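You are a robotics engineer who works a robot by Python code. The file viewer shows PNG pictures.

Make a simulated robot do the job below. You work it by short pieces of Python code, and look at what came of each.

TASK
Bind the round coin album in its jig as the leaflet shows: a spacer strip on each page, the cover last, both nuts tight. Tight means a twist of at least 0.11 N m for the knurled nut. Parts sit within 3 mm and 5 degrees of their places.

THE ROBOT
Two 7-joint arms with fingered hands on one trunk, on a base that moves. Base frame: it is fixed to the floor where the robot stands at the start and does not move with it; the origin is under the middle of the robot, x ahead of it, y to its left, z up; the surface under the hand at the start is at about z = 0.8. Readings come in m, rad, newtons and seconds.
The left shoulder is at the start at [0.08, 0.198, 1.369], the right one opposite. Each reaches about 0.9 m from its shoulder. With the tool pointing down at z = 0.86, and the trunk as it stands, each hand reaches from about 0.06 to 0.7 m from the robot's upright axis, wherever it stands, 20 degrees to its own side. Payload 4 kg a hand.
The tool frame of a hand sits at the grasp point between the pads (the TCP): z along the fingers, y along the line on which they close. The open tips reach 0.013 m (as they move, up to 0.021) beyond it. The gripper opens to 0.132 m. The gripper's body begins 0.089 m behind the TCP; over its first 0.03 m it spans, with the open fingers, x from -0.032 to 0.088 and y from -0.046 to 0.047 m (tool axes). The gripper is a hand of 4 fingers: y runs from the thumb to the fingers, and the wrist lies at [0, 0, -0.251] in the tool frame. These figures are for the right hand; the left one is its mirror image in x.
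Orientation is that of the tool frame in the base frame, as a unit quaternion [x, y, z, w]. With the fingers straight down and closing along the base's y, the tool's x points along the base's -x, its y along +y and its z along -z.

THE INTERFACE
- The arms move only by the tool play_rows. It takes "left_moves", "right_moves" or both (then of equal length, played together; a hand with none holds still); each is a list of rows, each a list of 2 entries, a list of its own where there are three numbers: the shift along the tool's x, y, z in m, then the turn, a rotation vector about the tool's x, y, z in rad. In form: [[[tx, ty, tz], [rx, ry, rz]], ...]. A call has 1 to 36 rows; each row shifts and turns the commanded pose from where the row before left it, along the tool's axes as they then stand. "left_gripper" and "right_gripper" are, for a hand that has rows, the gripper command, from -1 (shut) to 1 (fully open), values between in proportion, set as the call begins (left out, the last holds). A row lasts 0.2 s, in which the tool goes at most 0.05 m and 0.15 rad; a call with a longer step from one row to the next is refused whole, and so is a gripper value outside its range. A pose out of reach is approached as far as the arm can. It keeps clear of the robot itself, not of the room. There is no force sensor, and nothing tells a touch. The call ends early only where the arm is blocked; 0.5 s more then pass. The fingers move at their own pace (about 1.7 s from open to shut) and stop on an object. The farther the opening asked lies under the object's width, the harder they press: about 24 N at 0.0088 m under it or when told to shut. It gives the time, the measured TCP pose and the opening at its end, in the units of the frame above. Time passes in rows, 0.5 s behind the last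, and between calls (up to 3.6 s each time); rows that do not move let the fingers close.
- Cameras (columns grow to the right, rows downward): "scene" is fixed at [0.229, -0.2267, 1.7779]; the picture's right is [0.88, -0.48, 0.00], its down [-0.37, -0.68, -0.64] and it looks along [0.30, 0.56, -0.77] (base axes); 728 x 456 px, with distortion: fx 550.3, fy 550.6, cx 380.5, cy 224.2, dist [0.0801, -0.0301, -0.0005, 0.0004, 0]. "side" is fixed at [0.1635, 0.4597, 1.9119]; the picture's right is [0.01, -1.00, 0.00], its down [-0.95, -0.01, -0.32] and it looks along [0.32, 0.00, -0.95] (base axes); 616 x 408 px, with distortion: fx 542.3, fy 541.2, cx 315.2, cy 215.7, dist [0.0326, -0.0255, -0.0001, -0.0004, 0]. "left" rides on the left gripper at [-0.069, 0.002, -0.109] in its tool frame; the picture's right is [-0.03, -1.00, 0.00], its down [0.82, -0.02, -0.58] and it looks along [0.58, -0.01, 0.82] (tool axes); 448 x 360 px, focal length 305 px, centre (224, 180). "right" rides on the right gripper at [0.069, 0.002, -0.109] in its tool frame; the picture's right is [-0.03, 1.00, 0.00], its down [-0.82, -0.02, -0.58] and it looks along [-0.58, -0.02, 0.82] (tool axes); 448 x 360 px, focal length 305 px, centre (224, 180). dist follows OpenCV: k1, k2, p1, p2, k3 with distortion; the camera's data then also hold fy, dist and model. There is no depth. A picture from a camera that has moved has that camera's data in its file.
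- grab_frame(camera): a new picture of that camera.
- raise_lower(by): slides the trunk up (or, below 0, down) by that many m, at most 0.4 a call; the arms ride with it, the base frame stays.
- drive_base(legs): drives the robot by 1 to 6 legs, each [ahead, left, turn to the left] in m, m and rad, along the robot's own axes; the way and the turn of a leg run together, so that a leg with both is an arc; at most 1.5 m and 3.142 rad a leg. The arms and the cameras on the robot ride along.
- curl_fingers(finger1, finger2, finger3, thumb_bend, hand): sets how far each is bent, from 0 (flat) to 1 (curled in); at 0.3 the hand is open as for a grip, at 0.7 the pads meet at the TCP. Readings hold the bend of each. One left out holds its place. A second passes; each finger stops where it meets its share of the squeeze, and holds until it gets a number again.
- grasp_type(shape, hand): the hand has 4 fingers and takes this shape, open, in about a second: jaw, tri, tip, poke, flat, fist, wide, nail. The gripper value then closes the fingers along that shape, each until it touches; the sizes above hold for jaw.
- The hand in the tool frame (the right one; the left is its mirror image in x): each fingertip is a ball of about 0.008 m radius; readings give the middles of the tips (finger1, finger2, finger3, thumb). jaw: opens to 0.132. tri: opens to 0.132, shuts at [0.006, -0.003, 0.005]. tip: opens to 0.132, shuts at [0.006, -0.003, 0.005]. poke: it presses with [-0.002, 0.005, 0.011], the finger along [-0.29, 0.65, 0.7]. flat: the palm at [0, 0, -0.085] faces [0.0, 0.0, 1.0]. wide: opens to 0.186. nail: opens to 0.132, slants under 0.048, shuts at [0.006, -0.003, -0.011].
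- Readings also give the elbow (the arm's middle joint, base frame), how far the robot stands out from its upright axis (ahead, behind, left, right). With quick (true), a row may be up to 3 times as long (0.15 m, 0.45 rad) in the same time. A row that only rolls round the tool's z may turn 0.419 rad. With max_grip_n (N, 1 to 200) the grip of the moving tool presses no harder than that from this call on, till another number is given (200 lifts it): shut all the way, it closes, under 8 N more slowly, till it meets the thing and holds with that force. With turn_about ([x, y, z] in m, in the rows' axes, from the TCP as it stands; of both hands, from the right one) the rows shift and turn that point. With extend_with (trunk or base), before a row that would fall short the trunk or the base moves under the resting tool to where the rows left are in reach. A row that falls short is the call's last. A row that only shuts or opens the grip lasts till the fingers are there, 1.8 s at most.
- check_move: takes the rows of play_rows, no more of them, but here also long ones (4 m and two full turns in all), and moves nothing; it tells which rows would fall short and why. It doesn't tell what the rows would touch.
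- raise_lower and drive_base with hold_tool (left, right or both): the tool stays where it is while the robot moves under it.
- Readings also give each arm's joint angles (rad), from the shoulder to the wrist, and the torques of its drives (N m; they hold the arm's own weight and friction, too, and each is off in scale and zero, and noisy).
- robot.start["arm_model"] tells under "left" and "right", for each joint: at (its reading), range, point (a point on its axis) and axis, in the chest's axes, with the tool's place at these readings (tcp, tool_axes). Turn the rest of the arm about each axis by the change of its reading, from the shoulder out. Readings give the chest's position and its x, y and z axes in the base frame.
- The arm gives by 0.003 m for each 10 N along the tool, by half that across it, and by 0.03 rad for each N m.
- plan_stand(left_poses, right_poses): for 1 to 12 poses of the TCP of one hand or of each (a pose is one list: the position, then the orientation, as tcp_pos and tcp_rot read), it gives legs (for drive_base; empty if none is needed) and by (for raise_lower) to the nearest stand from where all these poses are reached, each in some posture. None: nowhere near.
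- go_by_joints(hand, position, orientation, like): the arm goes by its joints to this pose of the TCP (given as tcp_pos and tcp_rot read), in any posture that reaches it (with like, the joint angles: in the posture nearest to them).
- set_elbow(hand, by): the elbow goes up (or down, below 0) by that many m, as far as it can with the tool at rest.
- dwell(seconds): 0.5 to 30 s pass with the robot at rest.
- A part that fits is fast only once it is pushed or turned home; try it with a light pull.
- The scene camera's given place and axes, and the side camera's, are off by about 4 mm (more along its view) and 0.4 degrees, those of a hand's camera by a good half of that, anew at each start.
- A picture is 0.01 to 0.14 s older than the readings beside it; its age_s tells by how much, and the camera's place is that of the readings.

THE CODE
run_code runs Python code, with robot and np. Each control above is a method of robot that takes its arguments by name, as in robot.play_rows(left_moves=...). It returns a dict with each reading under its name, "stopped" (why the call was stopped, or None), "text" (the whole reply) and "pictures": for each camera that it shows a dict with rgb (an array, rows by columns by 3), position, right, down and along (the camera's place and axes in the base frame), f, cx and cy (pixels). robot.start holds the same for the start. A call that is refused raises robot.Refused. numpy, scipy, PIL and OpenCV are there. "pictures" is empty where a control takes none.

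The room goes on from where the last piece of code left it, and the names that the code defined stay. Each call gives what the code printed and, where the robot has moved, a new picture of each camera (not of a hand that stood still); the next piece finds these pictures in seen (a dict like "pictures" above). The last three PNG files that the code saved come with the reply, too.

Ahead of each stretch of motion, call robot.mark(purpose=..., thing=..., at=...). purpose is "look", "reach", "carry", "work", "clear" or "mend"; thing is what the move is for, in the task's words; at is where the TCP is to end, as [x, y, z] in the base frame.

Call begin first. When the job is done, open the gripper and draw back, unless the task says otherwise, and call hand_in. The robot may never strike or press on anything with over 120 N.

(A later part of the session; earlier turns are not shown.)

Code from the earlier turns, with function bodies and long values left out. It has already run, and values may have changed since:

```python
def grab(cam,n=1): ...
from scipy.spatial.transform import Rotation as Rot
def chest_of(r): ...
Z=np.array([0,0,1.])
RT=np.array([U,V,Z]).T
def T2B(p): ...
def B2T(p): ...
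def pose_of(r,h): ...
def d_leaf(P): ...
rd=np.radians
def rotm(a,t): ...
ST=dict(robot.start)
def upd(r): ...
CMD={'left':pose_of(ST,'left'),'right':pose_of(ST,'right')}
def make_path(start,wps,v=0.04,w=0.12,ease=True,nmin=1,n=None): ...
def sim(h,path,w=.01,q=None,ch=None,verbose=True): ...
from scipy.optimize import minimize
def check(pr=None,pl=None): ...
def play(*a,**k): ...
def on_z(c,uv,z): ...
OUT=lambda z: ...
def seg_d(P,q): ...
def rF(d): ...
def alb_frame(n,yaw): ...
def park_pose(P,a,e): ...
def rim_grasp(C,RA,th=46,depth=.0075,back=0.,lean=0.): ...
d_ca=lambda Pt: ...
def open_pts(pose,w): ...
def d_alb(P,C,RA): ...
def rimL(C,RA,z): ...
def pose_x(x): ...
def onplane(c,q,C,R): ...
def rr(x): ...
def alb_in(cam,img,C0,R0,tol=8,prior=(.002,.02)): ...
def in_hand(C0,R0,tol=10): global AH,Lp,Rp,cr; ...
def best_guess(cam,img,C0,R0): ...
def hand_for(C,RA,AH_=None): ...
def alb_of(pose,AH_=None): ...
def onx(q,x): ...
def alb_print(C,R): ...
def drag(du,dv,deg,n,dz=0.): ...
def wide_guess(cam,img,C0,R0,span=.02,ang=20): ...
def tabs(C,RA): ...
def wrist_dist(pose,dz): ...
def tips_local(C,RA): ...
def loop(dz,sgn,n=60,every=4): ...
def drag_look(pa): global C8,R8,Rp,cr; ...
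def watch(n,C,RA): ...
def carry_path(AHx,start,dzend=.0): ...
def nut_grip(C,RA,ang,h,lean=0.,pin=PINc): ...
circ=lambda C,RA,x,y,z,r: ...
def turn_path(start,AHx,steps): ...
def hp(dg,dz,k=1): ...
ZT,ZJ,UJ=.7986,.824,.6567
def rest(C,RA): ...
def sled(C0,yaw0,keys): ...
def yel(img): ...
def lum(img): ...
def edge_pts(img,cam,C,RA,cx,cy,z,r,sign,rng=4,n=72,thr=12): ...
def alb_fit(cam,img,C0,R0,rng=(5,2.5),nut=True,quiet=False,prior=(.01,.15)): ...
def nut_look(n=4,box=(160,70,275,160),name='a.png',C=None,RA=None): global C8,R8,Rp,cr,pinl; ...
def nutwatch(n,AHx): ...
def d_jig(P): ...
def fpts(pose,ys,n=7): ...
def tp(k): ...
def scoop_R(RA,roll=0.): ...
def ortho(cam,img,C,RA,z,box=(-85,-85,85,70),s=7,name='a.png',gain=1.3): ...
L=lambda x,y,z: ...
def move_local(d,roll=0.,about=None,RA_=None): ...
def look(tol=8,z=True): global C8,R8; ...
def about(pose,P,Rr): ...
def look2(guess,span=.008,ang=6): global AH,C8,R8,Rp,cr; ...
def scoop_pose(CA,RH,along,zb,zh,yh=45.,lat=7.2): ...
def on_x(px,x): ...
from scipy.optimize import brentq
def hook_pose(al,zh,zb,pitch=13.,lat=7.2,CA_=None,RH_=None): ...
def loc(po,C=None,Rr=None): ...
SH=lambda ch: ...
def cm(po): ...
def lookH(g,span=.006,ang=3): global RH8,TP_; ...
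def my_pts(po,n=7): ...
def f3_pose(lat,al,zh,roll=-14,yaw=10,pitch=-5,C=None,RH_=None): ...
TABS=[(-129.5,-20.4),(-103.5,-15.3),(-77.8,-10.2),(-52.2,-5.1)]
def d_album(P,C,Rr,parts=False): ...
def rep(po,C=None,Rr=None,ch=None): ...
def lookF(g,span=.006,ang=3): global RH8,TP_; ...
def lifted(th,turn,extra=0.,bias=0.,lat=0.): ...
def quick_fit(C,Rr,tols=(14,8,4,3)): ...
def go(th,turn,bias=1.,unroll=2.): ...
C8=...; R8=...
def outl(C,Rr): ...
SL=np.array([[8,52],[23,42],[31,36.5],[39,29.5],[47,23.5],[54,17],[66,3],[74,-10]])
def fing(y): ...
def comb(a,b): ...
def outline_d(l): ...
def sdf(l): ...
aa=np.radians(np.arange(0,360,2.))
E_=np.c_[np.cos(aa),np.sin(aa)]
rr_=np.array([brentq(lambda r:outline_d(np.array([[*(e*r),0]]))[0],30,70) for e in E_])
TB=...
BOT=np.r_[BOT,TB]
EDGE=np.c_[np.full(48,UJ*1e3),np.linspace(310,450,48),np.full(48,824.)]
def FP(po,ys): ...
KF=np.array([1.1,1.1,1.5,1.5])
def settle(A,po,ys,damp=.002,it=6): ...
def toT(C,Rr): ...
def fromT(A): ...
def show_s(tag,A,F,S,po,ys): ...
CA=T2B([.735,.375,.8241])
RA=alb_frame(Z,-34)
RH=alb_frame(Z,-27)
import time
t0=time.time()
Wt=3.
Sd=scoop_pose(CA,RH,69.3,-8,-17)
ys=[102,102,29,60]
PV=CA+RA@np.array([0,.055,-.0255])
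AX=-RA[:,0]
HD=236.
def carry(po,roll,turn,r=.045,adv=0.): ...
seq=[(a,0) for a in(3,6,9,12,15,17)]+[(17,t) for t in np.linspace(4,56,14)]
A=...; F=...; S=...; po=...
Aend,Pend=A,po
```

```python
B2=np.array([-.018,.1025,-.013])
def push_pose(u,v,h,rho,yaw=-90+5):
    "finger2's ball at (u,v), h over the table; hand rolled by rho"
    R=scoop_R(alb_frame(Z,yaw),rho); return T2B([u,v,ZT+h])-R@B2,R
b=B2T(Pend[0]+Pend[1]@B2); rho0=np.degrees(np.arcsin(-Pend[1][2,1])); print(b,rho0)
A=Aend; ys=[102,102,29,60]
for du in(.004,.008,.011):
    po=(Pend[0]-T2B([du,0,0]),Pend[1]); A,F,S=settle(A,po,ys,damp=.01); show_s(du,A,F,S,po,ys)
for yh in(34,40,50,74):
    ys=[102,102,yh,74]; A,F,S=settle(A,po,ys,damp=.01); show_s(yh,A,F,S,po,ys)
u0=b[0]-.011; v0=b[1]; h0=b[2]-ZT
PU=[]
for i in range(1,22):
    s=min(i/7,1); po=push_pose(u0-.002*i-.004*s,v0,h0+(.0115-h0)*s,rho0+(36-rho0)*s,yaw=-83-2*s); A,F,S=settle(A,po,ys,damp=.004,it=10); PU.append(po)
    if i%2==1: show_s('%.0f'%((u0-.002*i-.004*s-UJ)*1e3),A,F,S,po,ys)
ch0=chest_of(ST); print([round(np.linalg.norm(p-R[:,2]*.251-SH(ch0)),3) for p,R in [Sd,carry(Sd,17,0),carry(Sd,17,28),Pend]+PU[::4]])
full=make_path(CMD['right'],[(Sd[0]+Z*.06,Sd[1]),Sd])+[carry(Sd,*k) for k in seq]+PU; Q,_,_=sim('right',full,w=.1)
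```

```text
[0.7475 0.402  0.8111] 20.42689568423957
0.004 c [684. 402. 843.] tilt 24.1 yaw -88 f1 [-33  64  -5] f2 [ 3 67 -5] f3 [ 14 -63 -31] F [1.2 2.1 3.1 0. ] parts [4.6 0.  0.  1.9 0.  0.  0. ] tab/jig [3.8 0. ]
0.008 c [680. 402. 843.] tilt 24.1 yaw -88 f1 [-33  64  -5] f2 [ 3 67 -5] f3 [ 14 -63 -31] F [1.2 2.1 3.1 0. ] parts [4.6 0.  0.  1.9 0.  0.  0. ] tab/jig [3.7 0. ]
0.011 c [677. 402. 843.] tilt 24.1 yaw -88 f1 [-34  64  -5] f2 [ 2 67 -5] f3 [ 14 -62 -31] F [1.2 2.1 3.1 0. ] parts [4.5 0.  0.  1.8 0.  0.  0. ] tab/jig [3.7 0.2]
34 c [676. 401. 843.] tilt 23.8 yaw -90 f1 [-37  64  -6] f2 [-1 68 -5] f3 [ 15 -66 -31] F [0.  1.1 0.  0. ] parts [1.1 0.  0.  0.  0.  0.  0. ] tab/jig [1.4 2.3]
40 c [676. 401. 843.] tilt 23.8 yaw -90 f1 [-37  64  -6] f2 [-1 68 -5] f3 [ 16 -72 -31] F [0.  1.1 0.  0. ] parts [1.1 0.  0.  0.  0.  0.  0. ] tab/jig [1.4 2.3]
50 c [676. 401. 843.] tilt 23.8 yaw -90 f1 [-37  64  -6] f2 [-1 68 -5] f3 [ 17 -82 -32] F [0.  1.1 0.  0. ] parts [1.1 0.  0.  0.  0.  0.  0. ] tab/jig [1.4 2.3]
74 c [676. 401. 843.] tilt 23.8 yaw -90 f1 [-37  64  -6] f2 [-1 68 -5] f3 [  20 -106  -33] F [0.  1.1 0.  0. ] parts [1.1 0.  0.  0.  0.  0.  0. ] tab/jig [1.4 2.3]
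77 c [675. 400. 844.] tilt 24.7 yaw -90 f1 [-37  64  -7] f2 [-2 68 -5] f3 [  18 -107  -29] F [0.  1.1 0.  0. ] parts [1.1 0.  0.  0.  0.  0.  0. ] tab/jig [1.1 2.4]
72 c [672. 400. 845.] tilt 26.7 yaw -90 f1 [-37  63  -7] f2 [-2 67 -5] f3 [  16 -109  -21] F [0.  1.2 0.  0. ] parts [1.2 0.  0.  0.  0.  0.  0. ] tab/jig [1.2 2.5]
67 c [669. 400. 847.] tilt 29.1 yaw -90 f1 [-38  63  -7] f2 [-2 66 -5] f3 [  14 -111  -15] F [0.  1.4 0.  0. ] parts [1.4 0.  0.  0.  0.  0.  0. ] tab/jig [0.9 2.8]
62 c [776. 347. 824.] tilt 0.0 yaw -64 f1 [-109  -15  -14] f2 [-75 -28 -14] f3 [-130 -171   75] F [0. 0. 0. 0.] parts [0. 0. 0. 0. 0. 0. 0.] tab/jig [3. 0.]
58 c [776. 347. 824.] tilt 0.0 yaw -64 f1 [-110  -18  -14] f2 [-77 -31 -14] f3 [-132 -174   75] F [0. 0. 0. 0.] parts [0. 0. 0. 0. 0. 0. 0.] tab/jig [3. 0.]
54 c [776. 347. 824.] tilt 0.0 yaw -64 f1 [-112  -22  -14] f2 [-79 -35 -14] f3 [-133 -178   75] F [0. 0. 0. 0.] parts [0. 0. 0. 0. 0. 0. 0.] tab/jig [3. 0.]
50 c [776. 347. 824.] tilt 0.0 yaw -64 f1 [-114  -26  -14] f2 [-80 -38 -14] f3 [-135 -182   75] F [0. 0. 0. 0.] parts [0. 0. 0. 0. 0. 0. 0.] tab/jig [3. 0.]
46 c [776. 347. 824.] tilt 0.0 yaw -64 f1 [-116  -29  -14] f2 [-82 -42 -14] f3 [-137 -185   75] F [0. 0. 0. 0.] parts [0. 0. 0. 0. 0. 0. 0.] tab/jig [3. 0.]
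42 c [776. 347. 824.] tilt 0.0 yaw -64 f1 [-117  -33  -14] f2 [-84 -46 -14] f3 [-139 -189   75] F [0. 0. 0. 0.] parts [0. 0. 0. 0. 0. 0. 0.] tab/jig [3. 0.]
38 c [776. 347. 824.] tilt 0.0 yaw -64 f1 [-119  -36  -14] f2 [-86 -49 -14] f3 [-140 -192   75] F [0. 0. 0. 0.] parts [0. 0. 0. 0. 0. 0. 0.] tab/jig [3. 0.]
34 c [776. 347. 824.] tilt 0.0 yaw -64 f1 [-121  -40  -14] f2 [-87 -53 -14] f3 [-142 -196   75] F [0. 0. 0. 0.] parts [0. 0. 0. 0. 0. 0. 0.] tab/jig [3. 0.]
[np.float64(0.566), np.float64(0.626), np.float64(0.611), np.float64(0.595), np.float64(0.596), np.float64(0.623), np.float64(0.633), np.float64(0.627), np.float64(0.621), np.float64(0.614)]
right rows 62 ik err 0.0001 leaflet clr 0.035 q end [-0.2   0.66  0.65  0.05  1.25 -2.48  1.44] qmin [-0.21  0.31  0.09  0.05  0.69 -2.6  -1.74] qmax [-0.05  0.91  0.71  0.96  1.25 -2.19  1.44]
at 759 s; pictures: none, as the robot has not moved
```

```python
pd=grab('side',4); o=B2T(on_z(pd,(273.5,180.7),.824))-B2T(C8+R8@np.array([0,-.0168,0])); print('side camera offset',np.round(o,4))
for nm,px,z in(('rack corner',(223.5,177.5),.83),('rack edge',(236,232),.83),('nut1',(235.3,193.6),.8106)): print(nm,np.round(B2T(on_z(pd,px,z))-o,4))
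CA=T2B([.731,.370,.8241]); RA=alb_frame(Z,-34); RH=alb_frame(Z,-27)
def plan(Sd,CA,RA,HD,climb,vend=None):
    PV=CA+RA@np.array([0,.055,-.0255]); AX=-RA[:,0]; d0=B2T(PV)[0]-UJ; tn=HD-180; r=(d0-.078)/np.sin(rd(tn)); out=[]
    hook=lambda po:po[0]+po[1]@np.array([-.018,-.04,-.008])
    def pose(th,turn,adv):
        ex=np.interp(th,[26,42],[0,1.3]); po=about(Sd,hook(Sd),rotm(AX,rd(-ex)))
        po=about(po,PV,rotm(AX,rd(th-climb))); po=about(po,PV,rotm(Z,rd(-turn))); h0=rd(HD); h1=rd(HD-turn)
        return po[0]+T2B([r*(np.sin(h0)-np.sin(h1))-adv,r*(np.cos(h1)-np.cos(h0)),0]),po[1]
    K=[(climb+a,0,0) for a in(1.5,4.5,8.5)]+[(19.5,2,0),(23,6,0)]+[(25,t,0) for t in np.linspace(6,tn,8)[1:]]
    K2=[(th,tn,.078-.0254/np.tan(rd(th-2))) for th in(25,27,30,33,36,39,42)]; K2[0]=(25,tn,.009)
    return [pose(*k) for k in K],[pose(*k) for k in K2],r
Sd=scoop_pose(CA,RH,68.4,-7,-17); A=toT(CA,RA); ys=[102,102,28,102]
for yh in(38,34,28): A,F,S=settle(A,Sd,[102,102,yh,102],damp=.02)
show_s('hooked',A,F,S,Sd,ys); P1,P2,r_=plan(Sd,CA,RA,236,7); print('r',r_)
prev=Sd
for i,po in enumerate(P1+P2):
    for q in make_path(prev,[po],v=.004,w=.04,ease=False): A,F,S=settle(A,q,ys,damp=.02,it=3)
    prev=po
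    if i%3==2 or i>=len(P1): show_s(i,A,F,S,po,ys); print('      tips z',np.round(FP(po,ys)[0][[0,30,60,90],2]-798.6,1),'pivot',np.round(A[0]+A[1]@[0,52.7,-25.5]),'wrist %.3f'%np.linalg.norm(po[0]-po[1][:,2]*.251-SH(ch0)))
for yh in(32,38,46,60):
    ys=[102,102,yh,102]; A,F,S=settle(A,po,ys,damp=.02,it=25); show_s(yh,A,F,S,po,ys)
check([(Sd[0]+Z*.06,Sd[1]),Sd]+P1+P2)
```

```text
side camera offset [ 0.0002 -0.0001  0.0005]
rack corner [0.7526 0.4939 0.8295]
rack edge [0.6257 0.4909 0.8295]
nut1 [0.7181 0.4775 0.8101]
hooked c [733. 373. 830.] tilt 6.8 yaw -33 f1 [-36  62  -6] f2 [ 0 66 -5] f3 [ 14 -62 -31] F [1.5 2.7 3.4 0. ] parts [5.8 0.  0.  1.9 0.  0.  0. ] tab/jig [4.6 0. ]
r 0.032634962016869065
2 c [736. 378. 837.] tilt 15.4 yaw -32 f1 [-35  63  -5] f2 [ 1 66 -5] f3 [ 13 -62 -31] F [1.3 2.5 3.3 0. ] parts [5.4 0.  0.  1.8 0.  0.  0. ] tab/jig [4.3 0. ]
      tips z [16.9 16.3 24.9 58.2] pivot [759. 415. 799.] wrist 0.586
5 c [727. 384. 844.] tilt 25.1 yaw -45 f1 [-33  63  -4] f2 [ 3 66 -4] f3 [ 13 -62 -31] F [1.2 2.1 3.2 0. ] parts [4.9 0.  0.  1.7 0.  0.  0. ] tab/jig [3.7 0. ]
      tips z [14.7 13.4 43.4 88.3] pivot [753. 410. 799.] wrist 0.618
8 c [709. 391. 844.] tilt 25.5 yaw -66 f1 [-33  63  -4] f2 [ 3 66 -4] f3 [ 13 -62 -32] F [1.1 1.9 2.9 0. ] parts [4.1 0.  0.  1.7 0.  0.  0. ] tab/jig [3.6 0. ]
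      tips z [14.7 13.4 43.4 88.3] pivot [743. 405. 799.] wrist 0.610
11 c [695. 403. 844.] tilt 25.5 yaw -87 f1 [-33  63  -4] f2 [ 3 66 -4] f3 [ 13 -62 -32] F [1.1 1.9 2.9 0. ] parts [4.2 0.  0.  1.7 0.  0.  0. ] tab/jig [3.6 0. ]
      tips z [14.7 13.4 43.4 88.3] pivot [732. 405. 799.] wrist 0.601
12 c [686. 403. 844.] tilt 25.5 yaw -88 f1 [-33  63  -4] f2 [ 3 66 -4] f3 [ 14 -62 -32] F [1.1 1.9 2.8 0. ] parts [4.1 0.  0.  1.7 0.  0.  0. ] tab/jig [3.6 0. ]
      tips z [14.7 13.4 43.4 88.3] pivot [723. 404. 799.] wrist 0.594
13 c [673. 404. 846.] tilt 27.6 yaw -87 f1 [-32  64  -3] f2 [ 4 66 -4] f3 [ 14 -62 -32] F [1.1 1.7 2.7 0. ] parts [3.9 0.  0.  1.6 0.  0.  0. ] tab/jig [3.7 0. ]
      tips z [14.4 12.9 47.2 94.3] pivot [708. 405. 799.] wrist 0.590
14 c [669. 403. 847.] tilt 30.3 yaw -88 f1 [-33  63  -3] f2 [ 3 66 -3] f3 [ 14 -62 -31] F [1.1 1.6 2.4 0. ] parts [3.9 0.  0.  1.2 0.  0.  0. ] tab/jig [3.6 0.2]
      tips z [ 14.1  12.4  52.7 102.9] pivot [702. 405. 799.] wrist 0.595
15 c [667. 403. 849.] tilt 33.4 yaw -88 f1 [-34  62  -3] f2 [ 2 66 -3] f3 [ 15 -62 -32] F [0.7 1.3 1.9 0. ] parts [3.1 0.  0.  0.8 0.  0.  0. ] tab/jig [2.9 0.3]
      tips z [ 13.8  11.9  58.2 111.3] pivot [697. 404. 799.] wrist 0.602
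16 c [665. 403. 850.] tilt 36.4 yaw -89 f1 [-34  62  -2] f2 [ 2 65 -2] f3 [ 15 -62 -32] F [0.5 1.1 1.4 0. ] parts [2.6 0.  0.  0.5 0.  0.  0. ] tab/jig [2.9 0.3]
      tips z [ 13.4  11.3  63.4 119.3] pivot [692. 404. 799.] wrist 0.610
17 c [664. 403. 852.] tilt 39.1 yaw -89 f1 [-34  61  -2] f2 [ 1 65 -2] f3 [ 15 -63 -31] F [0.6 1.1 1.5 0. ] parts [2.6 0.  0.  0.6 0.  0.  0. ] tab/jig [3.1 0.3]
      tips z [ 12.9  10.6  68.4 127.1] pivot [689. 403. 799.] wrist 0.618
18 c [663. 403. 853.] tilt 42.0 yaw -89 f1 [-34  61  -2] f2 [ 1 65 -1] f3 [ 16 -63 -31] F [0.5 1.  1.3 0. ] parts [2.3 0.  0.  0.4 0.  0.  0. ] tab/jig [2.8 0.4]
      tips z [ 12.4   9.9  73.3 134.5] pivot [686. 403. 799.] wrist 0.628
32 c [663. 400. 852.] tilt 39.9 yaw -90 f1 [-38  60  -3] f2 [-2 64 -3] f3 [ 14 -68 -28] F [0.2 1.9 0.4 0. ] parts [2.  0.  0.  0.4 0.  0.  0. ] tab/jig [1.4 2.6]
38 c [663. 399. 852.] tilt 39.6 yaw -90 f1 [-39  60  -3] f2 [-3 64 -3] f3 [ 14 -74 -28] F [0.  2.1 0.  0. ] parts [2.1 0.  0.  0.  0.  0.  0. ] tab/jig [0.8 3.3]
46 c [663. 399. 852.] tilt 39.6 yaw -90 f1 [-39  60  -3] f2 [-3 64 -3] f3 [ 15 -82 -28] F [0.  2.1 0.  0. ] parts [2.1 0.  0.  0.  0.  0.  0. ] tab/jig [0.8 3.3]
60 c [663. 399. 852.] tilt 39.6 yaw -90 f1 [-39  60  -3] f2 [-3 64 -3] f3 [ 17 -96 -29] F [0.  2.1 0.  0. ] parts [2.1 0.  0.  0.  0.  0.  0. ] tab/jig [0.8 3.3]
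every row is in reach
at 759 s; pictures: scene, side
```

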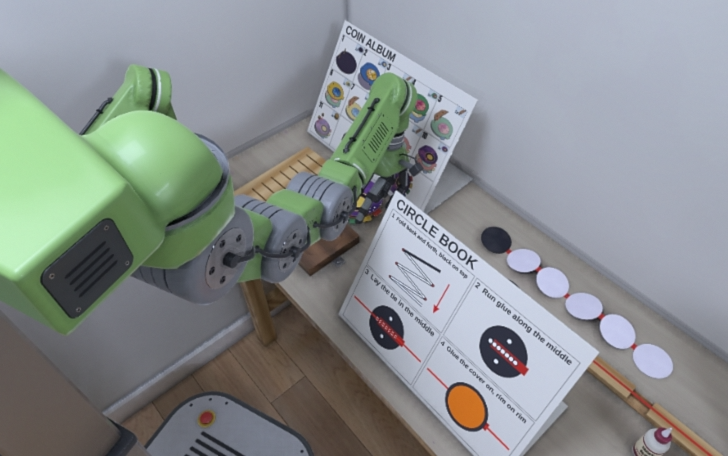

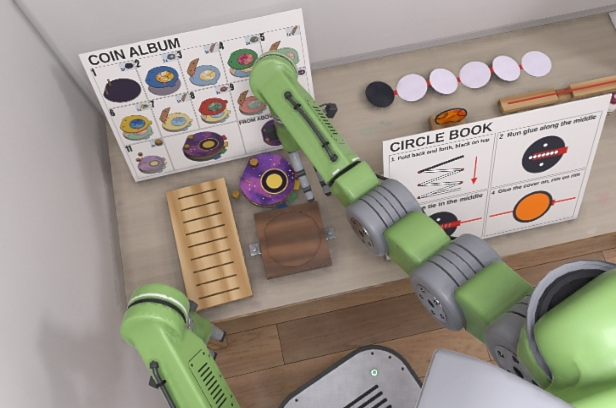

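```python
CA=T2B([.731,.355,.8241])
def plan(Sd,CA,RA,HD,climb,ths=(25,27,30,33,36,39,42,45,47)):
    PV=CA+RA@np.array([0,.055,-.0255]); AX=-RA[:,0]; d0=B2T(PV)[0]-UJ; tn=HD-180; r=(d0-.078)/np.sin(rd(tn)); out=[]
    hook=lambda po:po[0]+po[1]@np.array([-.018,-.04,-.008])
    def pose(th,turn,adv):
        ex=np.interp(th,[26,42,48],[0,1.3,2.]); po=about(Sd,hook(Sd),rotm(AX,rd(-ex)))
        po=about(po,PV,rotm(AX,rd(th-climb))); po=about(po,PV,rotm(Z,rd(-turn))); h0=rd(HD); h1=rd(HD-turn)
        return po[0]+T2B([r*(np.sin(h0)-np.sin(h1))-adv,r*(np.cos(h1)-np.cos(h0)),0]),po[1]
    K=[(climb+a,0,0) for a in(1.5,4.5,8.5)]+[(19.5,2,0),(23,6,0)]+[(25,t,0) for t in np.linspace(6,tn,8)[1:]]
    K2=[(th,tn,.078-.0254/np.tan(rd(th-2))) for th in ths]; K2[0]=(25,tn,.009)
    return [pose(*k) for k in K],[pose(*k) for k in K2],r
Sd=scoop_pose(CA,RH,68.4,-7,-17); A=toT(CA,RA); ys=[102,102,28,102]
for yh in(38,34,28): A,F,S=settle(A,Sd,[102,102,yh,102],damp=.02)
P1,P2,r_=plan(Sd,CA,RA,236,7); prev=Sd; keep={}
for i,po in enumerate(P1+P2):
    for q in make_path(prev,[po],v=.005,w=.05,ease=False): A,F,S=settle(A,q,ys,damp=.02,it=3)
    prev=po; keep[i]=A
for i in(19,20):
    po=(P1+P2)[i]; A=keep[i]; ys=[102,102,28,102]; A,F,S=settle(A,po,ys,damp=.02); show_s(i,A,F,S,po,ys); print('      tips z',np.round(FP(po,ys)[0][[0,30,60,90],2]-798.6,1),'wrist %.3f'%np.linalg.norm(po[0]-po[1][:,2]*.251-SH(ch0)),'balls u',np.round(FP(po,ys)[0][[0,30],0]))
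    for yh in(36,50,74):
        ys=[102,102,yh,102]; A,F,S=settle(A,po,ys,damp=.01,it=30); show_s(yh,A,F,S,po,ys)
check([(Sd[0]+Z*.06,Sd[1]),Sd]+P1+P2); sim('right',make_path(CMD['right'],[(Sd[0]+Z*.06,Sd[1]),Sd])+P1+P2,w=.1);
```

```text
19 c [664. 388. 854.] tilt 44.7 yaw -89 f1 [-35  60  -1] f2 [ 1 64 -1] f3 [ 16 -63 -31] F [0.5 0.9 1.2 0. ] parts [2.2 0.  0.  0.4 0.  0.  0. ] tab/jig [2.9 0.3]
      tips z [ 12.    9.4  77.9 141.5] wrist 0.630 balls u [705. 709.]
36 c [663. 384. 853.] tilt 41.7 yaw -90 f1 [-39  60  -3] f2 [-3 64 -3] f3 [ 14 -73 -26] F [0.  2.2 0.  0. ] parts [2.2 0.  0.  0.  0.  0.  0. ] tab/jig [0.9 3.3]
50 c [663. 384. 853.] tilt 41.7 yaw -90 f1 [-39  60  -3] f2 [-3 64 -3] f3 [ 16 -87 -26] F [0.  2.2 0.  0. ] parts [2.2 0.  0.  0.  0.  0.  0. ] tab/jig [0.9 3.3]
74 c [663. 384. 853.] tilt 41.7 yaw -90 f1 [-39  60  -3] f2 [-3 64 -3] f3 [  19 -110  -27] F [0.  2.2 0.  0. ] parts [2.2 0.  0.  0.  0.  0.  0. ] tab/jig [0.9 3.3]
20 c [664. 388. 854.] tilt 46.4 yaw -89 f1 [-34  60  -1] f2 [ 2 64 -1] f3 [ 16 -64 -30] F [0.5 0.9 1.2 0. ] parts [2.2 0.  0.  0.4 0.  0.  0. ] tab/jig [3.  0.3]
      tips z [ 11.6   8.9  80.9 146. ] wrist 0.637 balls u [704. 707.]
36 c [663. 384. 853.] tilt 42.7 yaw -90 f1 [-39  59  -3] f2 [-3 64 -3] f3 [ 13 -73 -25] F [0.  2.4 0.  0. ] parts [2.4 0.  0.  0.  0.  0.  0. ] tab/jig [0.6 3.5]
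50 c [663. 384. 853.] tilt 42.7 yaw -90 f1 [-39  59  -3] f2 [-3 64 -3] f3 [ 15 -87 -25] F [0.  2.4 0.  0. ] parts [2.4 0.  0.  0.  0.  0.  0. ] tab/jig [0.6 3.5]
74 c [663. 384. 853.] tilt 42.7 yaw -90 f1 [-39  59  -3] f2 [-3 64 -3] f3 [  18 -111  -25] F [0.  2.4 0.  0. ] parts [2.4 0.  0.  0.  0.  0.  0. ] tab/jig [0.6 3.5]
every row is in reach
right rows 42 ik err 0.0002 leaflet clr 0.034 q end [-0.12  0.91  0.28  0.09  1.31 -2.52  1.35] qmin [-0.17  0.24  0.09  0.08  0.75 -2.64 -1.74] qmax [-0.04  0.91  0.8   1.    1.31 -2.22  1.37]
at 759 s; pictures: scene, side
```

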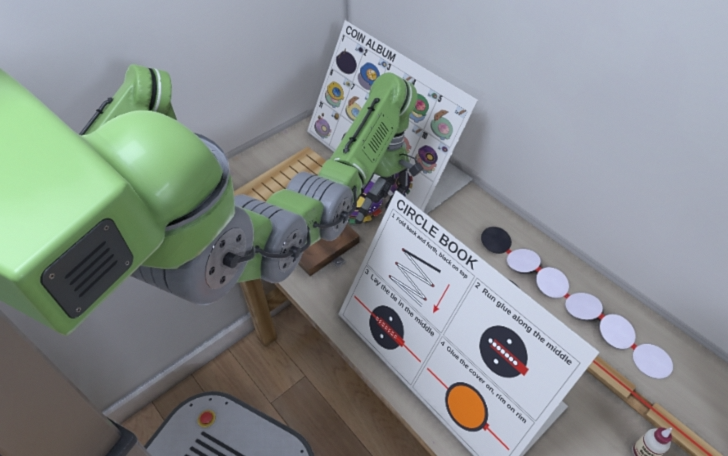

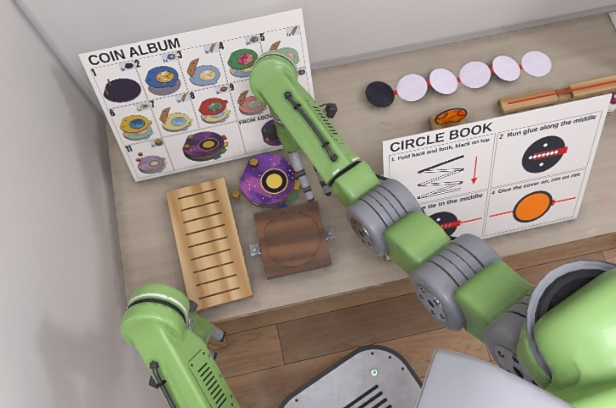

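```python
_f=fing
def angs(J): d=J[:-1]-J[1:]; return np.arctan2(d[:,0],d[:,1]),np.linalg.norm(d,axis=1)
AW,LW=angs(_f(102)); AO,LO=angs(_f(74))
def fing(y):
    if y<=74: return _f(y)
    s=np.clip((102-y)/28,0,1); a=AW+(AO-AW)*s; L_=LW+(LO-LW)*s; J=[np.array([33.,-88.])]
    for i in(2,1,0): J.append(J[-1]+L_[i]*np.array([np.sin(a[i]),np.cos(a[i])]))
    return np.array(J[::-1])
def settle_f(A,po,ys,prev,mu,N=None,damp=.01,it=3):
    "prev=(pose,ys) of the step before; Coulomb friction with lagged normal forces"
    P,rad=FP(po,ys); Pp,_=FP(*prev); C0,R0=A; x=np.zeros(6)
    def un(x): return C0+x[:3],Rot.from_rotvec(x[3:]/60).as_matrix()@R0
    def pens(x):
        C,Rr=un(x); D=np.maximum(rad-sdf((P-C)@Rr),0).reshape(7,4,30); B=C+BOT@Rr.T
        pt=np.maximum(798.6-B[:,2],0); pj=np.maximum(np.minimum(np.minimum(UJ*1e3-B[:,0],824-B[:,2]),np.minimum(B[:,1]-309,450.5-B[:,1])),0)
        return C,Rr,D,pt,pj,np.maximum(-sdf((EDGE-C)@Rr)[0],0)
    def contacts(x):
        C,Rr,D,pt,pj,pe=pens(x); cs=[]
        for a,f in zip(*np.nonzero(D.max(2))):
            i=f*30+D[a,f].argmax(); l=(P[i]-C)@Rr; g=np.array([(sdf((l+d)[None])[a,0]-sdf((l-d)[None])[a,0])/.2 for d in np.eye(3)*.1]); g/=np.linalg.norm(g)
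            cs.append((l-g*rad[i],Rr@g,KF[f]*D[a,f].max(),P[i]-Pp[i],mu[0]))
        for i in np.nonzero(pt)[0]: cs.append((BOT[i],Z,4*pt[i],np.zeros(3),mu[1]))
        for i in np.nonzero(pj)[0]: cs.append((BOT[i],Z,3*pj[i],np.zeros(3),mu[1]))
        for i in np.nonzero(pe)[0]: cs.append(((EDGE[i]-C)@Rr,Rr[:,2],3*pe[i],np.zeros(3),mu[1]))
        return cs
    cs=N if N is not None else []
    for _ in range(it):
        if cs: L_=np.array([c[0] for c in cs]); n_=np.array([c[1] for c in cs]); f_=np.array([c[2]*c[4] for c in cs]); dv=np.array([c[3] for c in cs])
        def en(x):
            C,Rr,D,pt,pj,pe=pens(x); e=Wt*(C+Rr@[1.5,0,-12])[2]+.5*(KF*D.max(2)**2).sum()+2.*(pt**2).sum()+1.5*(pj**2).sum()+1.5*(pe**2).sum()+.5*damp*(x**2).sum()
            if cs: d=C+L_@Rr.T-C0-L_@R0.T-dv; d=d-n_*(d*n_).sum(1)[:,None]; e+=(f_*np.sqrt((d**2).sum(1)+.003)).sum()
            return e
        x=minimize(en,x,method='BFGS',options=dict(gtol=3e-3,eps=1e-4,maxiter=50)).x; cs=contacts(x)
    C,Rr,D,pt,pj,pe=pens(x); return (C,Rr),D.max(2)*KF,(4*pt.sum(),3*(pj.sum()+pe.sum())),[(a,b,c,np.zeros(3),m) for a,b,c,d,m in cs]
def runs(A,steps,mu,every=1,N=None):
    prev=steps[0]
    for i,st in enumerate(steps):
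        A,F,S,N=settle_f(A,*st,prev,mu,N); prev=st
        if (i+1)%every==0 or i==len(steps)-1: show_s('%d %s'%(i,np.round(st[1])[1:3]),A,F,S,*st)
    return A,N
t0=time.time()
for mu in((.15,.15),(.3,.3)):
    for zb,zh in((1.5,-16),(-7,-17)):
        print('mu',mu,'zb',zb); Sd_=scoop_pose(CA,RH,66.5-(zb+5)*.93,zb,zh); runs(toT(CA,RA),[(Sd_,[102,102,y,102]) for y in np.arange(44,21,-1.5)],mu,every=4)
print(time.time()-t0)
```

```text
mu (0.15, 0.15) zb 1.5
3 [102.  40.] c [731. 354. 824.] tilt 0.0 yaw -34 f1 [-36  57   2] f2 [ 0 61  2] f3 [ 17 -80 -16] F [0.  0.6 0.  0. ] parts [0.6 0.  0.  0.  0.  0.  0. ] tab/jig [3.4 0. ]
7 [102.  34.] c [731. 356. 824.] tilt 0.0 yaw -34 f1 [-35  56   2] f2 [ 0 60  2] f3 [ 17 -75 -16] F [0.5 1.7 2.6 0. ] parts [2.2 0.  0.  2.6 0.  0.  0. ] tab/jig [3.1 0. ]
11 [102.  28.] c [732. 357. 827.] tilt 2.7 yaw -34 f1 [-35  54   2] f2 [ 0 59  2] f3 [ 16 -69 -22] F [1.5 2.7 3.4 0. ] parts [4.1 0.  0.  3.4 0.  0.  0. ] tab/jig [3.9 0. ]
15 [102.  22.] c [732. 358. 829.] tilt 5.6 yaw -34 f1 [-35  54   2] f2 [ 1 58  2] f3 [ 15 -63 -27] F [2.2 3.3 5.8 0. ] parts [9.2 0.  0.  2.2 0.  0.  0. ] tab/jig [4. 0.]
mu (0.15, 0.15) zb -7
3 [102.  40.] c [732. 357. 824.] tilt 0.0 yaw -34 f1 [-36  63  -7] f2 [-1 67 -7] f3 [ 17 -75 -17] F [0.3 1.5 2.2 0. ] parts [1.8 0.  0.  2.2 0.  0.  0. ] tab/jig [3.1 0. ]
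7 [102.  34.] c [733. 359. 825.] tilt 1.0 yaw -34 f1 [-36  61  -7] f2 [ 0 65 -7] f3 [ 16 -71 -20] F [2.1 3.3 5.1 0. ] parts [5.4 0.  0.  5.1 0.  0.  0. ] tab/jig [4.6 0. ]
11 [102.  28.] c [733. 359. 829.] tilt 5.4 yaw -34 f1 [-36  60  -6] f2 [ 0 65 -6] f3 [ 15 -64 -29] F [2.7 4.  5.1 0. ] parts [8.8 0.  0.  3.  0.  0.  0. ] tab/jig [4.9 0. ]
15 [102.  22.] c [734. 360. 833.] tilt 9.8 yaw -33 f1 [-36  61  -5] f2 [ 0 65 -5] f3 [ 13 -56 -37] F [2.8 3.9 4.5 0. ] parts [8.5 0.  0.  2.7 0.  0.  0. ] tab/jig [5.7 0. ]
mu (0.3, 0.3) zb 1.5
3 [102.  40.] c [731. 355. 824.] tilt 0.0 yaw -34 f1 [-36  57   2] f2 [ 0 61  2] f3 [ 17 -80 -16] F [0. 1. 0. 0.] parts [1. 0. 0. 0. 0. 0. 0.] tab/jig [3.8 0. ]
7 [102.  34.] c [731. 356. 824.] tilt 0.0 yaw -34 f1 [-36  56   2] f2 [ 0 60  2] f3 [ 16 -75 -16] F [0.4 1.6 2.8 0. ] parts [2.  0.  0.  2.8 0.  0.  0. ] tab/jig [3.3 0. ]
11 [102.  28.] c [732. 357. 826.] tilt 1.9 yaw -34 f1 [-36  54   2] f2 [ 0 59  2] f3 [ 16 -70 -20] F [1.4 2.8 4.8 0. ] parts [4.2 0.  0.  4.8 0.  0.  0. ] tab/jig [3.8 0. ]
15 [102.  22.] c [733. 358. 828.] tilt 4.3 yaw -34 f1 [-35  53   2] f2 [ 0 57  2] f3 [ 15 -64 -25] F [2.4 3.7 7.3 0. ] parts [8.7 0.  0.  4.7 0.  0.  0. ] tab/jig [4. 0.]
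mu (0.3, 0.3) zb -7
3 [102.  40.] c [732. 356. 824.] tilt 0.0 yaw -34 f1 [-37  63  -7] f2 [-1 67 -7] f3 [ 16 -75 -17] F [0.2 1.4 2.4 0. ] parts [1.6 0.  0.  2.4 0.  0.  0. ] tab/jig [3.1 0. ]
7 [102.  34.] c [733. 358. 825.] tilt 1.0 yaw -34 f1 [-36  61  -7] f2 [ 0 65 -7] f3 [ 16 -71 -20] F [1.9 3.2 5.4 0. ] parts [5.1 0.  0.  5.4 0.  0.  0. ] tab/jig [3.8 0. ]
11 [102.  28.] c [733. 360. 827.] tilt 3.8 yaw -34 f1 [-36  60  -6] f2 [ 0 64 -6] f3 [ 15 -65 -26] F [3.  4.5 6.7 0. ] parts [9.  0.  0.  5.2 0.  0.  0. ] tab/jig [4.7 0. ]
15 [102.  22.] c [735. 361. 831.] tilt 7.4 yaw -33 f1 [-36  59  -6] f2 [ 0 63 -5] f3 [ 13 -59 -32] F [3.8 5.3 7.4 0. ] parts [13.1  0.   0.   3.4  0.   0.   0. ] tab/jig [4.8 0. ]
43.64289379119873
at 759 s; pictures: none, as the robot has not moved
```

```python
t0=time.time()
for idx,mu,dro in((15,(.02,.02),0),(15,(.2,.2),0),(17,(.2,.2),0)):
    po=(P1+P2)[idx]; A=keep[idx]; print('start',idx,'mu',mu,'roll %.0f'%np.degrees(np.arcsin(-po[1][2,1])))
    st=[(po,[102,102,y,102]) for y in(28,30,32,34,37,40,50,60,74,102)]+[(po,[y,y,102,102]) for y in np.arange(101,73.5,-1.)]
    A,N=runs(A,st,mu,every=5); print('   tips z',np.round(FP(*st[-1])[0][[0,30],:]-[UJ*1e3,0,798.6],1).tolist(),min(FP(*s)[0][30,2] for s in st)-798.6)
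print(time.time()-t0)
```

```text
start 15 mu (0.02, 0.02) roll 28
4 [102  37] c [666. 386. 848.] tilt 32.1 yaw -90 f1 [-37  61  -4] f2 [-1 66 -3] f3 [ 16 -71 -30] F [0.2 1.4 0.  0. ] parts [1.6 0.  0.  0.  0.  0.  0. ] tab/jig [1.1 2.9]
9 [102 102] c [666. 386. 848.] tilt 32.1 yaw -90 f1 [-37  61  -4] f2 [-1 66 -3] f3 [  23 -137  -16] F [0.2 1.5 0.  0. ] parts [1.6 0.  0.  0.  0.  0.  0. ] tab/jig [1.1 2.9]
14 [ 97. 102.] c [664. 384. 850.] tilt 36.0 yaw -90 f1 [-38  61  -5] f2 [-2 65 -4] f3 [  21 -133  -25] F [0.1 2.  0.  0. ] parts [2.1 0.  0.  0.  0.  0.  0. ] tab/jig [0.6 3.4]
19 [ 92. 102.] c [662. 381. 853.] tilt 40.3 yaw -87 f1 [-38  63  -6] f2 [-2 65 -5] f3 [  11 -129  -36] F [0.  2.4 0.  0. ] parts [2.4 0.  0.  0.  0.  0.  0. ] tab/jig [0.6 3.7]
24 [ 87. 102.] c [720. 316. 834.] tilt 10.1 yaw -55 f1 [-96  47 -29] f2 [-64  30 -30] f3 [-147 -128   41] F [0. 0. 0. 0.] parts [0. 0. 0. 0. 0. 0. 0.] tab/jig [1.7 1.3]
29 [ 82. 102.] c [720. 316. 834.] tilt 10.1 yaw -55 f1 [-99  41 -30] f2 [-67  24 -31] f3 [-147 -128   41] F [0. 0. 0. 0.] parts [0. 0. 0. 0. 0. 0. 0.] tab/jig [1.7 1.3]
34 [ 77. 102.] c [720. 316. 834.] tilt 10.1 yaw -55 f1 [-102   36  -30] f2 [-70  19 -31] f3 [-147 -128   41] F [0. 0. 0. 0.] parts [0. 0. 0. 0. 0. 0. 0.] tab/jig [1.7 1.3]
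37 [ 74. 102.] c [720. 316. 834.] tilt 10.1 yaw -55 f1 [-104   33  -30] f2 [-72  16 -31] f3 [-147 -128   41] F [0. 0. 0. 0.] parts [0. 0. 0. 0. 0. 0. 0.] tab/jig [1.7 1.3]
   tips z [[25.9, 419.5, 11.5], [29.9, 383.8, 9.6]] 8.384549683053024
start 15 mu (0.2, 0.2) roll 28
4 [102  37] c [666. 388. 848.] tilt 32.2 yaw -89 f1 [-34  62  -4] f2 [ 2 66 -3] f3 [ 16 -71 -30] F [0.6 1.1 0.  0. ] parts [1.8 0.  0.  0.  0.  0.  0. ] tab/jig [1. 3.]
9 [102 102] c [666. 388. 848.] tilt 32.2 yaw -89 f1 [-34  62  -4] f2 [ 1 66 -3] f3 [  22 -137  -16] F [0.6 1.1 0.  0. ] parts [1.7 0.  0.  0.  0.  0.  0. ] tab/jig [0.9 3. ]
14 [ 97. 102.] c [664. 387. 850.] tilt 35.9 yaw -89 f1 [-35  62  -5] f2 [ 1 65 -4] f3 [  21 -133  -25] F [1.3 2.  0.  0. ] parts [3.2 0.  0.  0.  0.  0.  0. ] tab/jig [1.4 3.7]
19 [ 92. 102.] c [662. 385. 853.] tilt 40.8 yaw -88 f1 [-35  62  -5] f2 [ 1 64 -4] f3 [  17 -128  -37] F [1.2 2.5 0.  0. ] parts [3.7 0.  0.  0.  0.  0.  0. ] tab/jig [0.7 4.3]
24 [ 87. 102.] c [662. 382. 856.] tilt 46.6 yaw -86 f1 [-34  62  -6] f2 [ 2 63 -4] f3 [   8 -122  -52] F [0.8 3.3 0.  0. ] parts [4.1 0.  0.  0.  0.  0.  0. ] tab/jig [0.4 4.6]
29 [ 82. 102.] c [662. 377. 859.] tilt 51.7 yaw -84 f1 [-33  64  -7] f2 [ 3 62 -5] f3 [  -4 -114  -64] F [0.3 4.7 0.  0. ] parts [5. 0. 0. 0. 0. 0. 0.] tab/jig [0.  5.4]
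34 [ 77. 102.] c [664. 367. 862.] tilt 59.9 yaw -79 f1 [-29  71  -7] f2 [ 5 62 -5] f3 [-33 -96 -83] F [0.  4.9 0.  0. ] parts [4.9 0.  0.  0.  0.  0.  0. ] tab/jig [0.2 5.1]
37 [ 74. 102.] c [675. 325. 844.] tilt 21.4 yaw -31 f1 [-30  91 -29] f2 [ -8  62 -29] f3 [-147  -41   11] F [0.  0.4 0.  0. ] parts [0.4 0.  0.  0.  0.  0.  0. ] tab/jig [0.7 2.3]
   tips z [[25.9, 419.5, 11.5], [29.9, 383.8, 9.6]] 8.384549683053024
start 17 mu (0.2, 0.2) roll 34
4 [102  37] c [663. 388. 851.] tilt 38.1 yaw -90 f1 [-35  61  -3] f2 [ 1 65 -2] f3 [ 17 -72 -30] F [0.6 1.1 0.  0. ] parts [1.7 0.  0.  0.  0.  0.  0. ] tab/jig [0.6 3.2]
9 [102 102] c [663. 388. 851.] tilt 38.0 yaw -90 f1 [-35  61  -3] f2 [ 1 65 -2] f3 [  24 -138  -16] F [0.7 1.2 0.  0. ] parts [1.9 0.  0.  0.  0.  0.  0. ] tab/jig [0.6 3.3]
14 [ 97. 102.] c [662. 386. 853.] tilt 42.7 yaw -89 f1 [-35  61  -4] f2 [ 1 64 -3] f3 [  19 -135  -28] F [1.4 2.4 0.  0. ] parts [3.8 0.  0.  0.  0.  0.  0. ] tab/jig [0.7 4.4]
19 [ 92. 102.] c [662. 382. 856.] tilt 49.0 yaw -87 f1 [-34  62  -4] f2 [ 2 63 -3] f3 [   9 -129  -45] F [1.  3.3 0.  0. ] parts [4.3 0.  0.  0.  0.  0.  0. ] tab/jig [0.4 4.8]
24 [ 87. 102.] c [663. 377. 859.] tilt 55.4 yaw -84 f1 [-33  64  -5] f2 [ 3 61 -3] f3 [  -7 -121  -61] F [0.2 4.6 0.  0. ] parts [4.8 0.  0.  0.  0.  0.  0. ] tab/jig [0.  4.8]
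29 [ 82. 102.] c [659. 350. 857.] tilt 43.3 yaw -60 f1 [-24  84 -16] f2 [  7  65 -15] f3 [-89 -93 -30] F [0.  2.7 0.  0. ] parts [2.7 0.  0.  0.  0.  0.  0. ] tab/jig [0.5 4.3]
34 [ 77. 102.] c [682. 322. 842.] tilt 19.0 yaw -25 f1 [-34  92 -30] f2 [-15  62 -31] f3 [-159  -27   32] F [0.  0.3 0.  0. ] parts [0.3 0.  0.  0.  0.  0.  0. ] tab/jig [1. 2.]
37 [ 74. 102.] c [684. 320. 842.] tilt 18.5 yaw -24 f1 [-37  92 -31] f2 [-19  61 -31] f3 [-162  -21   33] F [0.  0.3 0.  0. ] parts [0.3 0.  0.  0.  0.  0.  0. ] tab/jig [1. 2.]
   tips z [[19.2, 419.5, 13.9], [23.0, 383.8, 11.6]] 8.864384467437276
41.09760284423828
at 759 s; pictures: none, as the robot has not moved
```

```python
def plan(Sd,CA,RA,HD,climb,dend=.088):
    PV=CA+RA@np.array([0,.055,-.0255]); AX=-RA[:,0]; d0=B2T(PV)[0]-UJ-.002; tn=HD-180; r=(d0-dend)/np.sin(rd(tn))
    def pose(th,turn):
        po=about(Sd,PV,rotm(AX,rd(th-climb))); po=about(po,PV,rotm(Z,rd(-turn))); h0=rd(HD); h1=rd(HD-turn)
        return po[0]+T2B([r*(np.sin(h0)-np.sin(h1)),r*(np.cos(h1)-np.cos(h0)),0]),po[1]
    K=[(climb+a,0) for a in(1.5,4.5,8.5)]+[(19.5,2),(22,6)]+[(23,t) for t in np.linspace(6,tn-10,7)[1:]]+[(21.5,tn-4),(19,tn),(17,tn),(15.5,tn)]
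    return [pose(*k) for k in K],r
CA=T2B([.731,.350,.8241]); Sd=scoop_pose(CA,RH,68.4,-7,-17); P1,r_=plan(Sd,CA,RA,236,6); print(r_)
def dense(a,b,v=.003,w=.03): return make_path(a,[b],v=v,w=w,ease=False)
def whole(mu):
    A,N=runs(toT(CA,RA),[(Sd,[102,102,y,102]) for y in np.arange(44,27,-2.)],mu,every=99); prev=Sd; st=[(Sd,[102,102,28,102])]
    for po in P1: st+=[(q,[102,102,28,102]) for q in dense(prev,po,.005,.05)]; prev=po
    A,N=runs(A,st,mu,every=99,N=N); A,N=runs(A,[(prev,[102,102,y,102]) for y in(28,31,34,38,50,102)],mu,every=99,N=N); return A,N,prev
t0=time.time(); RES={mu:whole(mu) for mu in((.05,.05),(.25,.25))}; print(time.time()-t0)
for mu,(A,N,prev) in RES.items():
    b=B2T(prev[0]+prev[1]@B2); print('mu',mu,'ball',np.round(b,4),'roll %.0f'%np.degrees(np.arcsin(-prev[1][2,1])))
    Q1=push_pose(b[0]-.003,A[0][1]*1e-3-.009,.0145,24,yaw=-90); st=[(q,[102]*4) for q in [prev]+dense(prev,Q1)]; A,N=runs(A,st,mu,every=99,N=N)
    A,N=runs(A,[(Q1,[y,y,102,102]) for y in np.arange(102,73.5,-2.)],mu,every=5,N=N)
    Q2=(Q1[0]+T2B([0,-.009,0]),Q1[1]); A,N=runs(A,[(q,[74,74,102,102]) for q in [Q1]+dense(Q1,Q2)],mu,every=99,N=N)
    A,N=runs(A,[(Q2,[y,y,102,102]) for y in np.arange(74,40,-1.5)],mu,every=3,N=N)
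print(time.time()-t0)
```

```text
0.018160346634822203
8 [102.  28.] c [733. 353. 830.] tilt 6.8 yaw -33 f1 [-36  62  -6] f2 [ 0 66 -5] f3 [ 15 -62 -31] F [1.6 2.7 3.4 0. ] parts [5.8 0.  0.  1.8 0.  0.  0. ] tab/jig [4.4 0. ]
34 [102  28] c [701. 388. 838.] tilt 16.5 yaw -90 f1 [-37  62  -5] f2 [-1 66 -5] f3 [ 15 -62 -31] F [1.3 2.4 3.4 0. ] parts [5.4 0.  0.  1.8 0.  0.  0. ] tab/jig [4.1 0. ]
5 [102 102] c [699. 388. 838.] tilt 16.5 yaw -90 f1 [-37  64  -5] f2 [-1 68 -4] f3 [  24 -135  -18] F [0.  0.6 0.  0. ] parts [0.6 0.  0.  0.  0.  0.  0. ] tab/jig [1.7 1.7]
8 [102.  28.] c [733. 354. 828.] tilt 3.8 yaw -34 f1 [-36  60  -6] f2 [ 0 64 -6] f3 [ 15 -65 -26] F [2.6 4.1 6.7 0. ] parts [8.2 0.  0.  5.3 0.  0.  0. ] tab/jig [4.5 0. ]
34 [102  28] c [701. 387. 838.] tilt 16.6 yaw -94 f1 [-41  59  -6] f2 [-6 66 -5] f3 [ 20 -61 -31] F [1.8 2.6 3.9 0. ] parts [6.1 0.  0.  2.2 0.  0.  0. ] tab/jig [3.4 0.1]
5 [102 102] c [700. 387. 838.] tilt 16.2 yaw -94 f1 [-41  60  -5] f2 [-6 67 -5] f3 [  32 -134  -17] F [0.2 1.5 0.  0. ] parts [1.7 0.  0.  0.  0.  0.  0. ] tab/jig [2.3 1.9]
49.26779747009277
mu (0.05, 0.05) ball [0.7632 0.3888 0.8146] roll 13
8 [102 102] c [698. 387. 838.] tilt 16.6 yaw -90 f1 [-28  66  -6] f2 [ 8 66 -6] f3 [   9 -137   20] F [0.1 0.5 0.  0. ] parts [0.7 0.  0.  0.  0.  0.  0. ] tab/jig [1.6 1.7]
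4 [ 94. 102.] c [692. 386. 839.] tilt 18.3 yaw -90 f1 [-28  66  -9] f2 [ 8 66 -9] f3 [   8 -131   17] F [0.  0.8 0.  0. ] parts [0.8 0.  0.  0.  0.  0.  0. ] tab/jig [1.3 1.9]
9 [ 84. 102.] c [683. 386. 841.] tilt 20.8 yaw -90 f1 [-29  64 -11] f2 [  7  64 -11] f3 [   8 -123   13] F [0.  0.9 0.  0. ] parts [1. 0. 0. 0. 0. 0. 0.] tab/jig [0.9 2.2]
14 [ 74. 102.] c [675. 386. 844.] tilt 24.2 yaw -91 f1 [-30  61 -11] f2 [  6  62 -11] f3 [   9 -115    6] F [0.1 1.2 0.  0. ] parts [1.3 0.  0.  0.  0.  0.  0. ] tab/jig [0.3 2.6]
4 [ 74 102] c [675. 378. 844.] tilt 24.0 yaw -93 f1 [-30  60 -11] f2 [  6  62 -11] f3 [  14 -114    7] F [0.5 0.7 0.  0. ] parts [1.1 0.  0.  0.  0.  0.  0. ] tab/jig [0.4 2.5]
2 [ 71. 102.] c [674. 378. 844.] tilt 24.5 yaw -93 f1 [-32  58 -11] f2 [  4  61 -11] f3 [  15 -113    6] F [0.3 1.1 0.  0. ] parts [1.4 0.  0.  0.  0.  0.  0. ] tab/jig [0.  2.7]
5 [ 66. 102.] c [671. 378. 846.] tilt 25.3 yaw -95 f1 [-34  56 -10] f2 [  2  60 -10] f3 [  19 -109    4] F [0.3 1.2 0.  0. ] parts [1.5 0.  0.  0.  0.  0.  0. ] tab/jig [0.  2.6]
8 [ 62. 102.] c [666. 378. 848.] tilt 23.8 yaw -96 f1 [-34  56 -11] f2 [  2  60 -11] f3 [  19 -104    7] F [0.3 1.1 0.  0. ] parts [1.4 0.  0.  0.  0.  0.  0. ] tab/jig [0.  2.8]
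11 [ 58. 102.] c [659. 378. 850.] tilt 14.2 yaw -97 f1 [-34  56 -21] f2 [  1  60 -21] f3 [ 20 -94  24] F [0.2 0.8 0.  0. ] parts [0.9 0.  0.  0.  0.  0.  0. ] tab/jig [0. 3.]
14 [ 53. 102.] c [652. 378. 849.] tilt 0.0 yaw -97 f1 [-34  52 -33] f2 [  2  57 -33] f3 [ 18 -77  47] F [0.  0.2 0.  0. ] parts [0.2 0.  0.  0.  0.  0.  0. ] tab/jig [0.  2.9]
17 [ 48. 102.] c [646. 379. 849.] tilt 0.0 yaw -97 f1 [-34  54 -31] f2 [  2  58 -31] f3 [ 18 -71  47] F [0.  0.2 0.  0. ] parts [0.2 0.  0.  0.  0.  0.  0. ] tab/jig [0.  2.8]
20 [ 44. 102.] c [640. 379. 849.] tilt 0.0 yaw -97 f1 [-34  55 -29] f2 [  2  60 -29] f3 [ 18 -66  47] F [0.  0.1 0.  0. ] parts [0.2 0.  0.  0.  0.  0.  0. ] tab/jig [0.  2.9]
22 [ 41. 102.] c [637. 379. 849.] tilt 0.0 yaw -98 f1 [-34  55 -28] f2 [  1  60 -28] f3 [ 18 -62  47] F [0.  0.1 0.  0. ] parts [0.2 0.  0.  0.  0.  0.  0. ] tab/jig [0. 3.]
mu (0.25, 0.25) ball [0.7632 0.3888 0.8146] roll 13
8 [102 102] c [699. 387. 838.] tilt 16.3 yaw -94 f1 [-32  64  -7] f2 [ 4 66 -7] f3 [  18 -137   21] F [0.5 1.  0.  0. ] parts [1.6 0.  0.  0.  0.  0.  0. ] tab/jig [1.9 2. ]
4 [ 94. 102.] c [692. 386. 839.] tilt 18.0 yaw -92 f1 [-31  64 -10] f2 [  5  65 -10] f3 [  13 -131   18] F [0.2 1.4 0.  0. ] parts [1.7 0.  0.  0.  0.  0.  0. ] tab/jig [1.7 2.1]
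9 [ 84. 102.] c [684. 385. 841.] tilt 20.5 yaw -91 f1 [-31  63 -12] f2 [  5  63 -12] f3 [   9 -123   13] F [0.  1.7 0.  0. ] parts [1.7 0.  0.  0.  0.  0.  0. ] tab/jig [1.  2.4]
14 [ 74. 102.] c [676. 385. 843.] tilt 23.6 yaw -92 f1 [-31  60 -12] f2 [  5  61 -12] f3 [  10 -115    7] F [0.3 1.7 0.  0. ] parts [2. 0. 0. 0. 0. 0. 0.] tab/jig [0.  2.9]
4 [ 74 102] c [675. 381. 844.] tilt 23.6 yaw -96 f1 [-31  59 -12] f2 [  5  63 -12] f3 [  24 -112    7] F [1.4 0.  0.  0. ] parts [1.4 0.  0.  0.  0.  0.  0. ] tab/jig [0.5 2.6]
2 [ 71. 102.] c [673. 380. 845.] tilt 23.4 yaw -95 f1 [-31  58 -12] f2 [  5  61 -12] f3 [  22 -111    8] F [1.4 0.5 0.  0. ] parts [1.9 0.  0.  0.  0.  0.  0. ] tab/jig [0.  2.9]
5 [ 66. 102.] c [670. 379. 846.] tilt 23.3 yaw -94 f1 [-31  57 -12] f2 [  5  60 -12] f3 [  17 -109    8] F [1.  0.9 0.  0. ] parts [2. 0. 0. 0. 0. 0. 0.] tab/jig [0.  2.7]
8 [ 62. 102.] c [666. 378. 848.] tilt 23.2 yaw -93 f1 [-31  58 -12] f2 [  5  60 -12] f3 [  14 -104    8] F [0.8 1.3 0.  0. ] parts [2.1 0.  0.  0.  0.  0.  0. ] tab/jig [0. 3.]
11 [ 58. 102.] c [662. 377. 849.] tilt 22.6 yaw -93 f1 [-31  58 -13] f2 [  5  59 -13] f3 [  13 -100    9] F [0.6 1.5 0.  0. ] parts [2.1 0.  0.  0.  0.  0.  0. ] tab/jig [0.  3.3]
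14 [ 53. 102.] c [655. 377. 851.] tilt 13.0 yaw -94 f1 [-33  57 -21] f2 [  3  60 -21] f3 [ 15 -89  26] F [0.3 1.2 0.  0. ] parts [1.6 0.  0.  0.  0.  0.  0. ] tab/jig [0.  3.3]
17 [ 48. 102.] c [647. 377. 849.] tilt 0.0 yaw -95 f1 [-32  54 -31] f2 [  3  57 -31] f3 [ 14 -73  47] F [0.1 1.  0.  0. ] parts [1.1 0.  0.  0.  0.  0.  0. ] tab/jig [0. 2.]
20 [ 44. 102.] c [641. 377. 849.] tilt 0.0 yaw -95 f1 [-33  56 -29] f2 [  3  59 -29] f3 [ 14 -67  47] F [0.1 0.8 0.  0. ] parts [0.8 0.  0.  0.  0.  0.  0. ] tab/jig [0.  2.4]
22 [ 41. 102.] c [638. 378. 849.] tilt 0.0 yaw -95 f1 [-33  56 -28] f2 [  3  60 -28] f3 [ 14 -64  47] F [0.1 0.7 0.  0. ] parts [0.8 0.  0.  0.  0.  0.  0. ] tab/jig [0.  2.6]
62.92639684677124
at 759 s; pictures: none, as the robot has not moved
```

```python
Cn=T2B([.7323,.4047,.8241]); RA=alb_frame(Z,-34.1); RH=alb_frame(Z,-27.1)
now=pose_of(ST,'right'); off=CMD['right'][0]-now[0]; dR=np.eye(3); print(np.round(B2T(off)*1e3,1))
robot.mark(purpose='mend',thing='coin album',at=scoop_pose(Cn,RH,64,7,-9)[0].tolist())
upd(robot.curl_fingers(finger3=.44,thumb_bend=0.,hand='right')); print(ST['right_bend'],ST['right_fingertips'])
St=scoop_pose(Cn,RH,64,7,-9); Su=(St[0]+Z*.04,St[1])
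pa=make_path(CMD['right'],[cm(Su),cm(St)],v=.02,w=.145); print(len(pa)); sim('right',pa,w=.1)
ok=True
for po in pa:
    a,r=fpts(po,[102,102,50,102]); v=((d_album(a,Cn,RA)-r).min()*1e3,(d_jig(a)-r).min()*1e3,(d_ca(B2T(a))-r).min()*1e3,(d_leaf(a)-r).min()*1e3); print('%.0f/%.0f/%.0f/%.0f'%v,end=' '); ok&=min(v)>1
if ok:
    play(right=pa); look2([(Cn,RA)],span=.006,ang=3)
```

```text
[ 3.5 -0.7 -1.1]
[0.02, 0.01, 0.65, 0.41] [[0.0174, 0.1024, -0.0129], [-0.0177, 0.1028, -0.0131], [-0.0176, -0.0176, 0.0034], [0.0183, -0.0341, 0.0077]]
18
right rows 18 ik err 0.0002 leaflet clr 0.036 q end [-0.15  0.37  0.39  0.98  0.76 -2.18  0.16] qmin [-0.15  0.34  0.08  0.84  0.76 -2.57 -1.73] qmax [-0.05  0.77  0.5   0.99  1.05 -2.18  0.25]
28/66/-14/124 27/63/-7/140 27/61/2/157 27/59/12/171 28/56/24/177 28/54/36/182 28/52/50/177 28/53/57/173 28/52/63/169 29/51/70/162 30/54/77/156 30/59/84/147 30/59/83/138 32/51/71/131 33/46/60/128 29/39/53/129 12/19/42/137 3/11/36/142
at 760 s; pictures: scene, right, side
```

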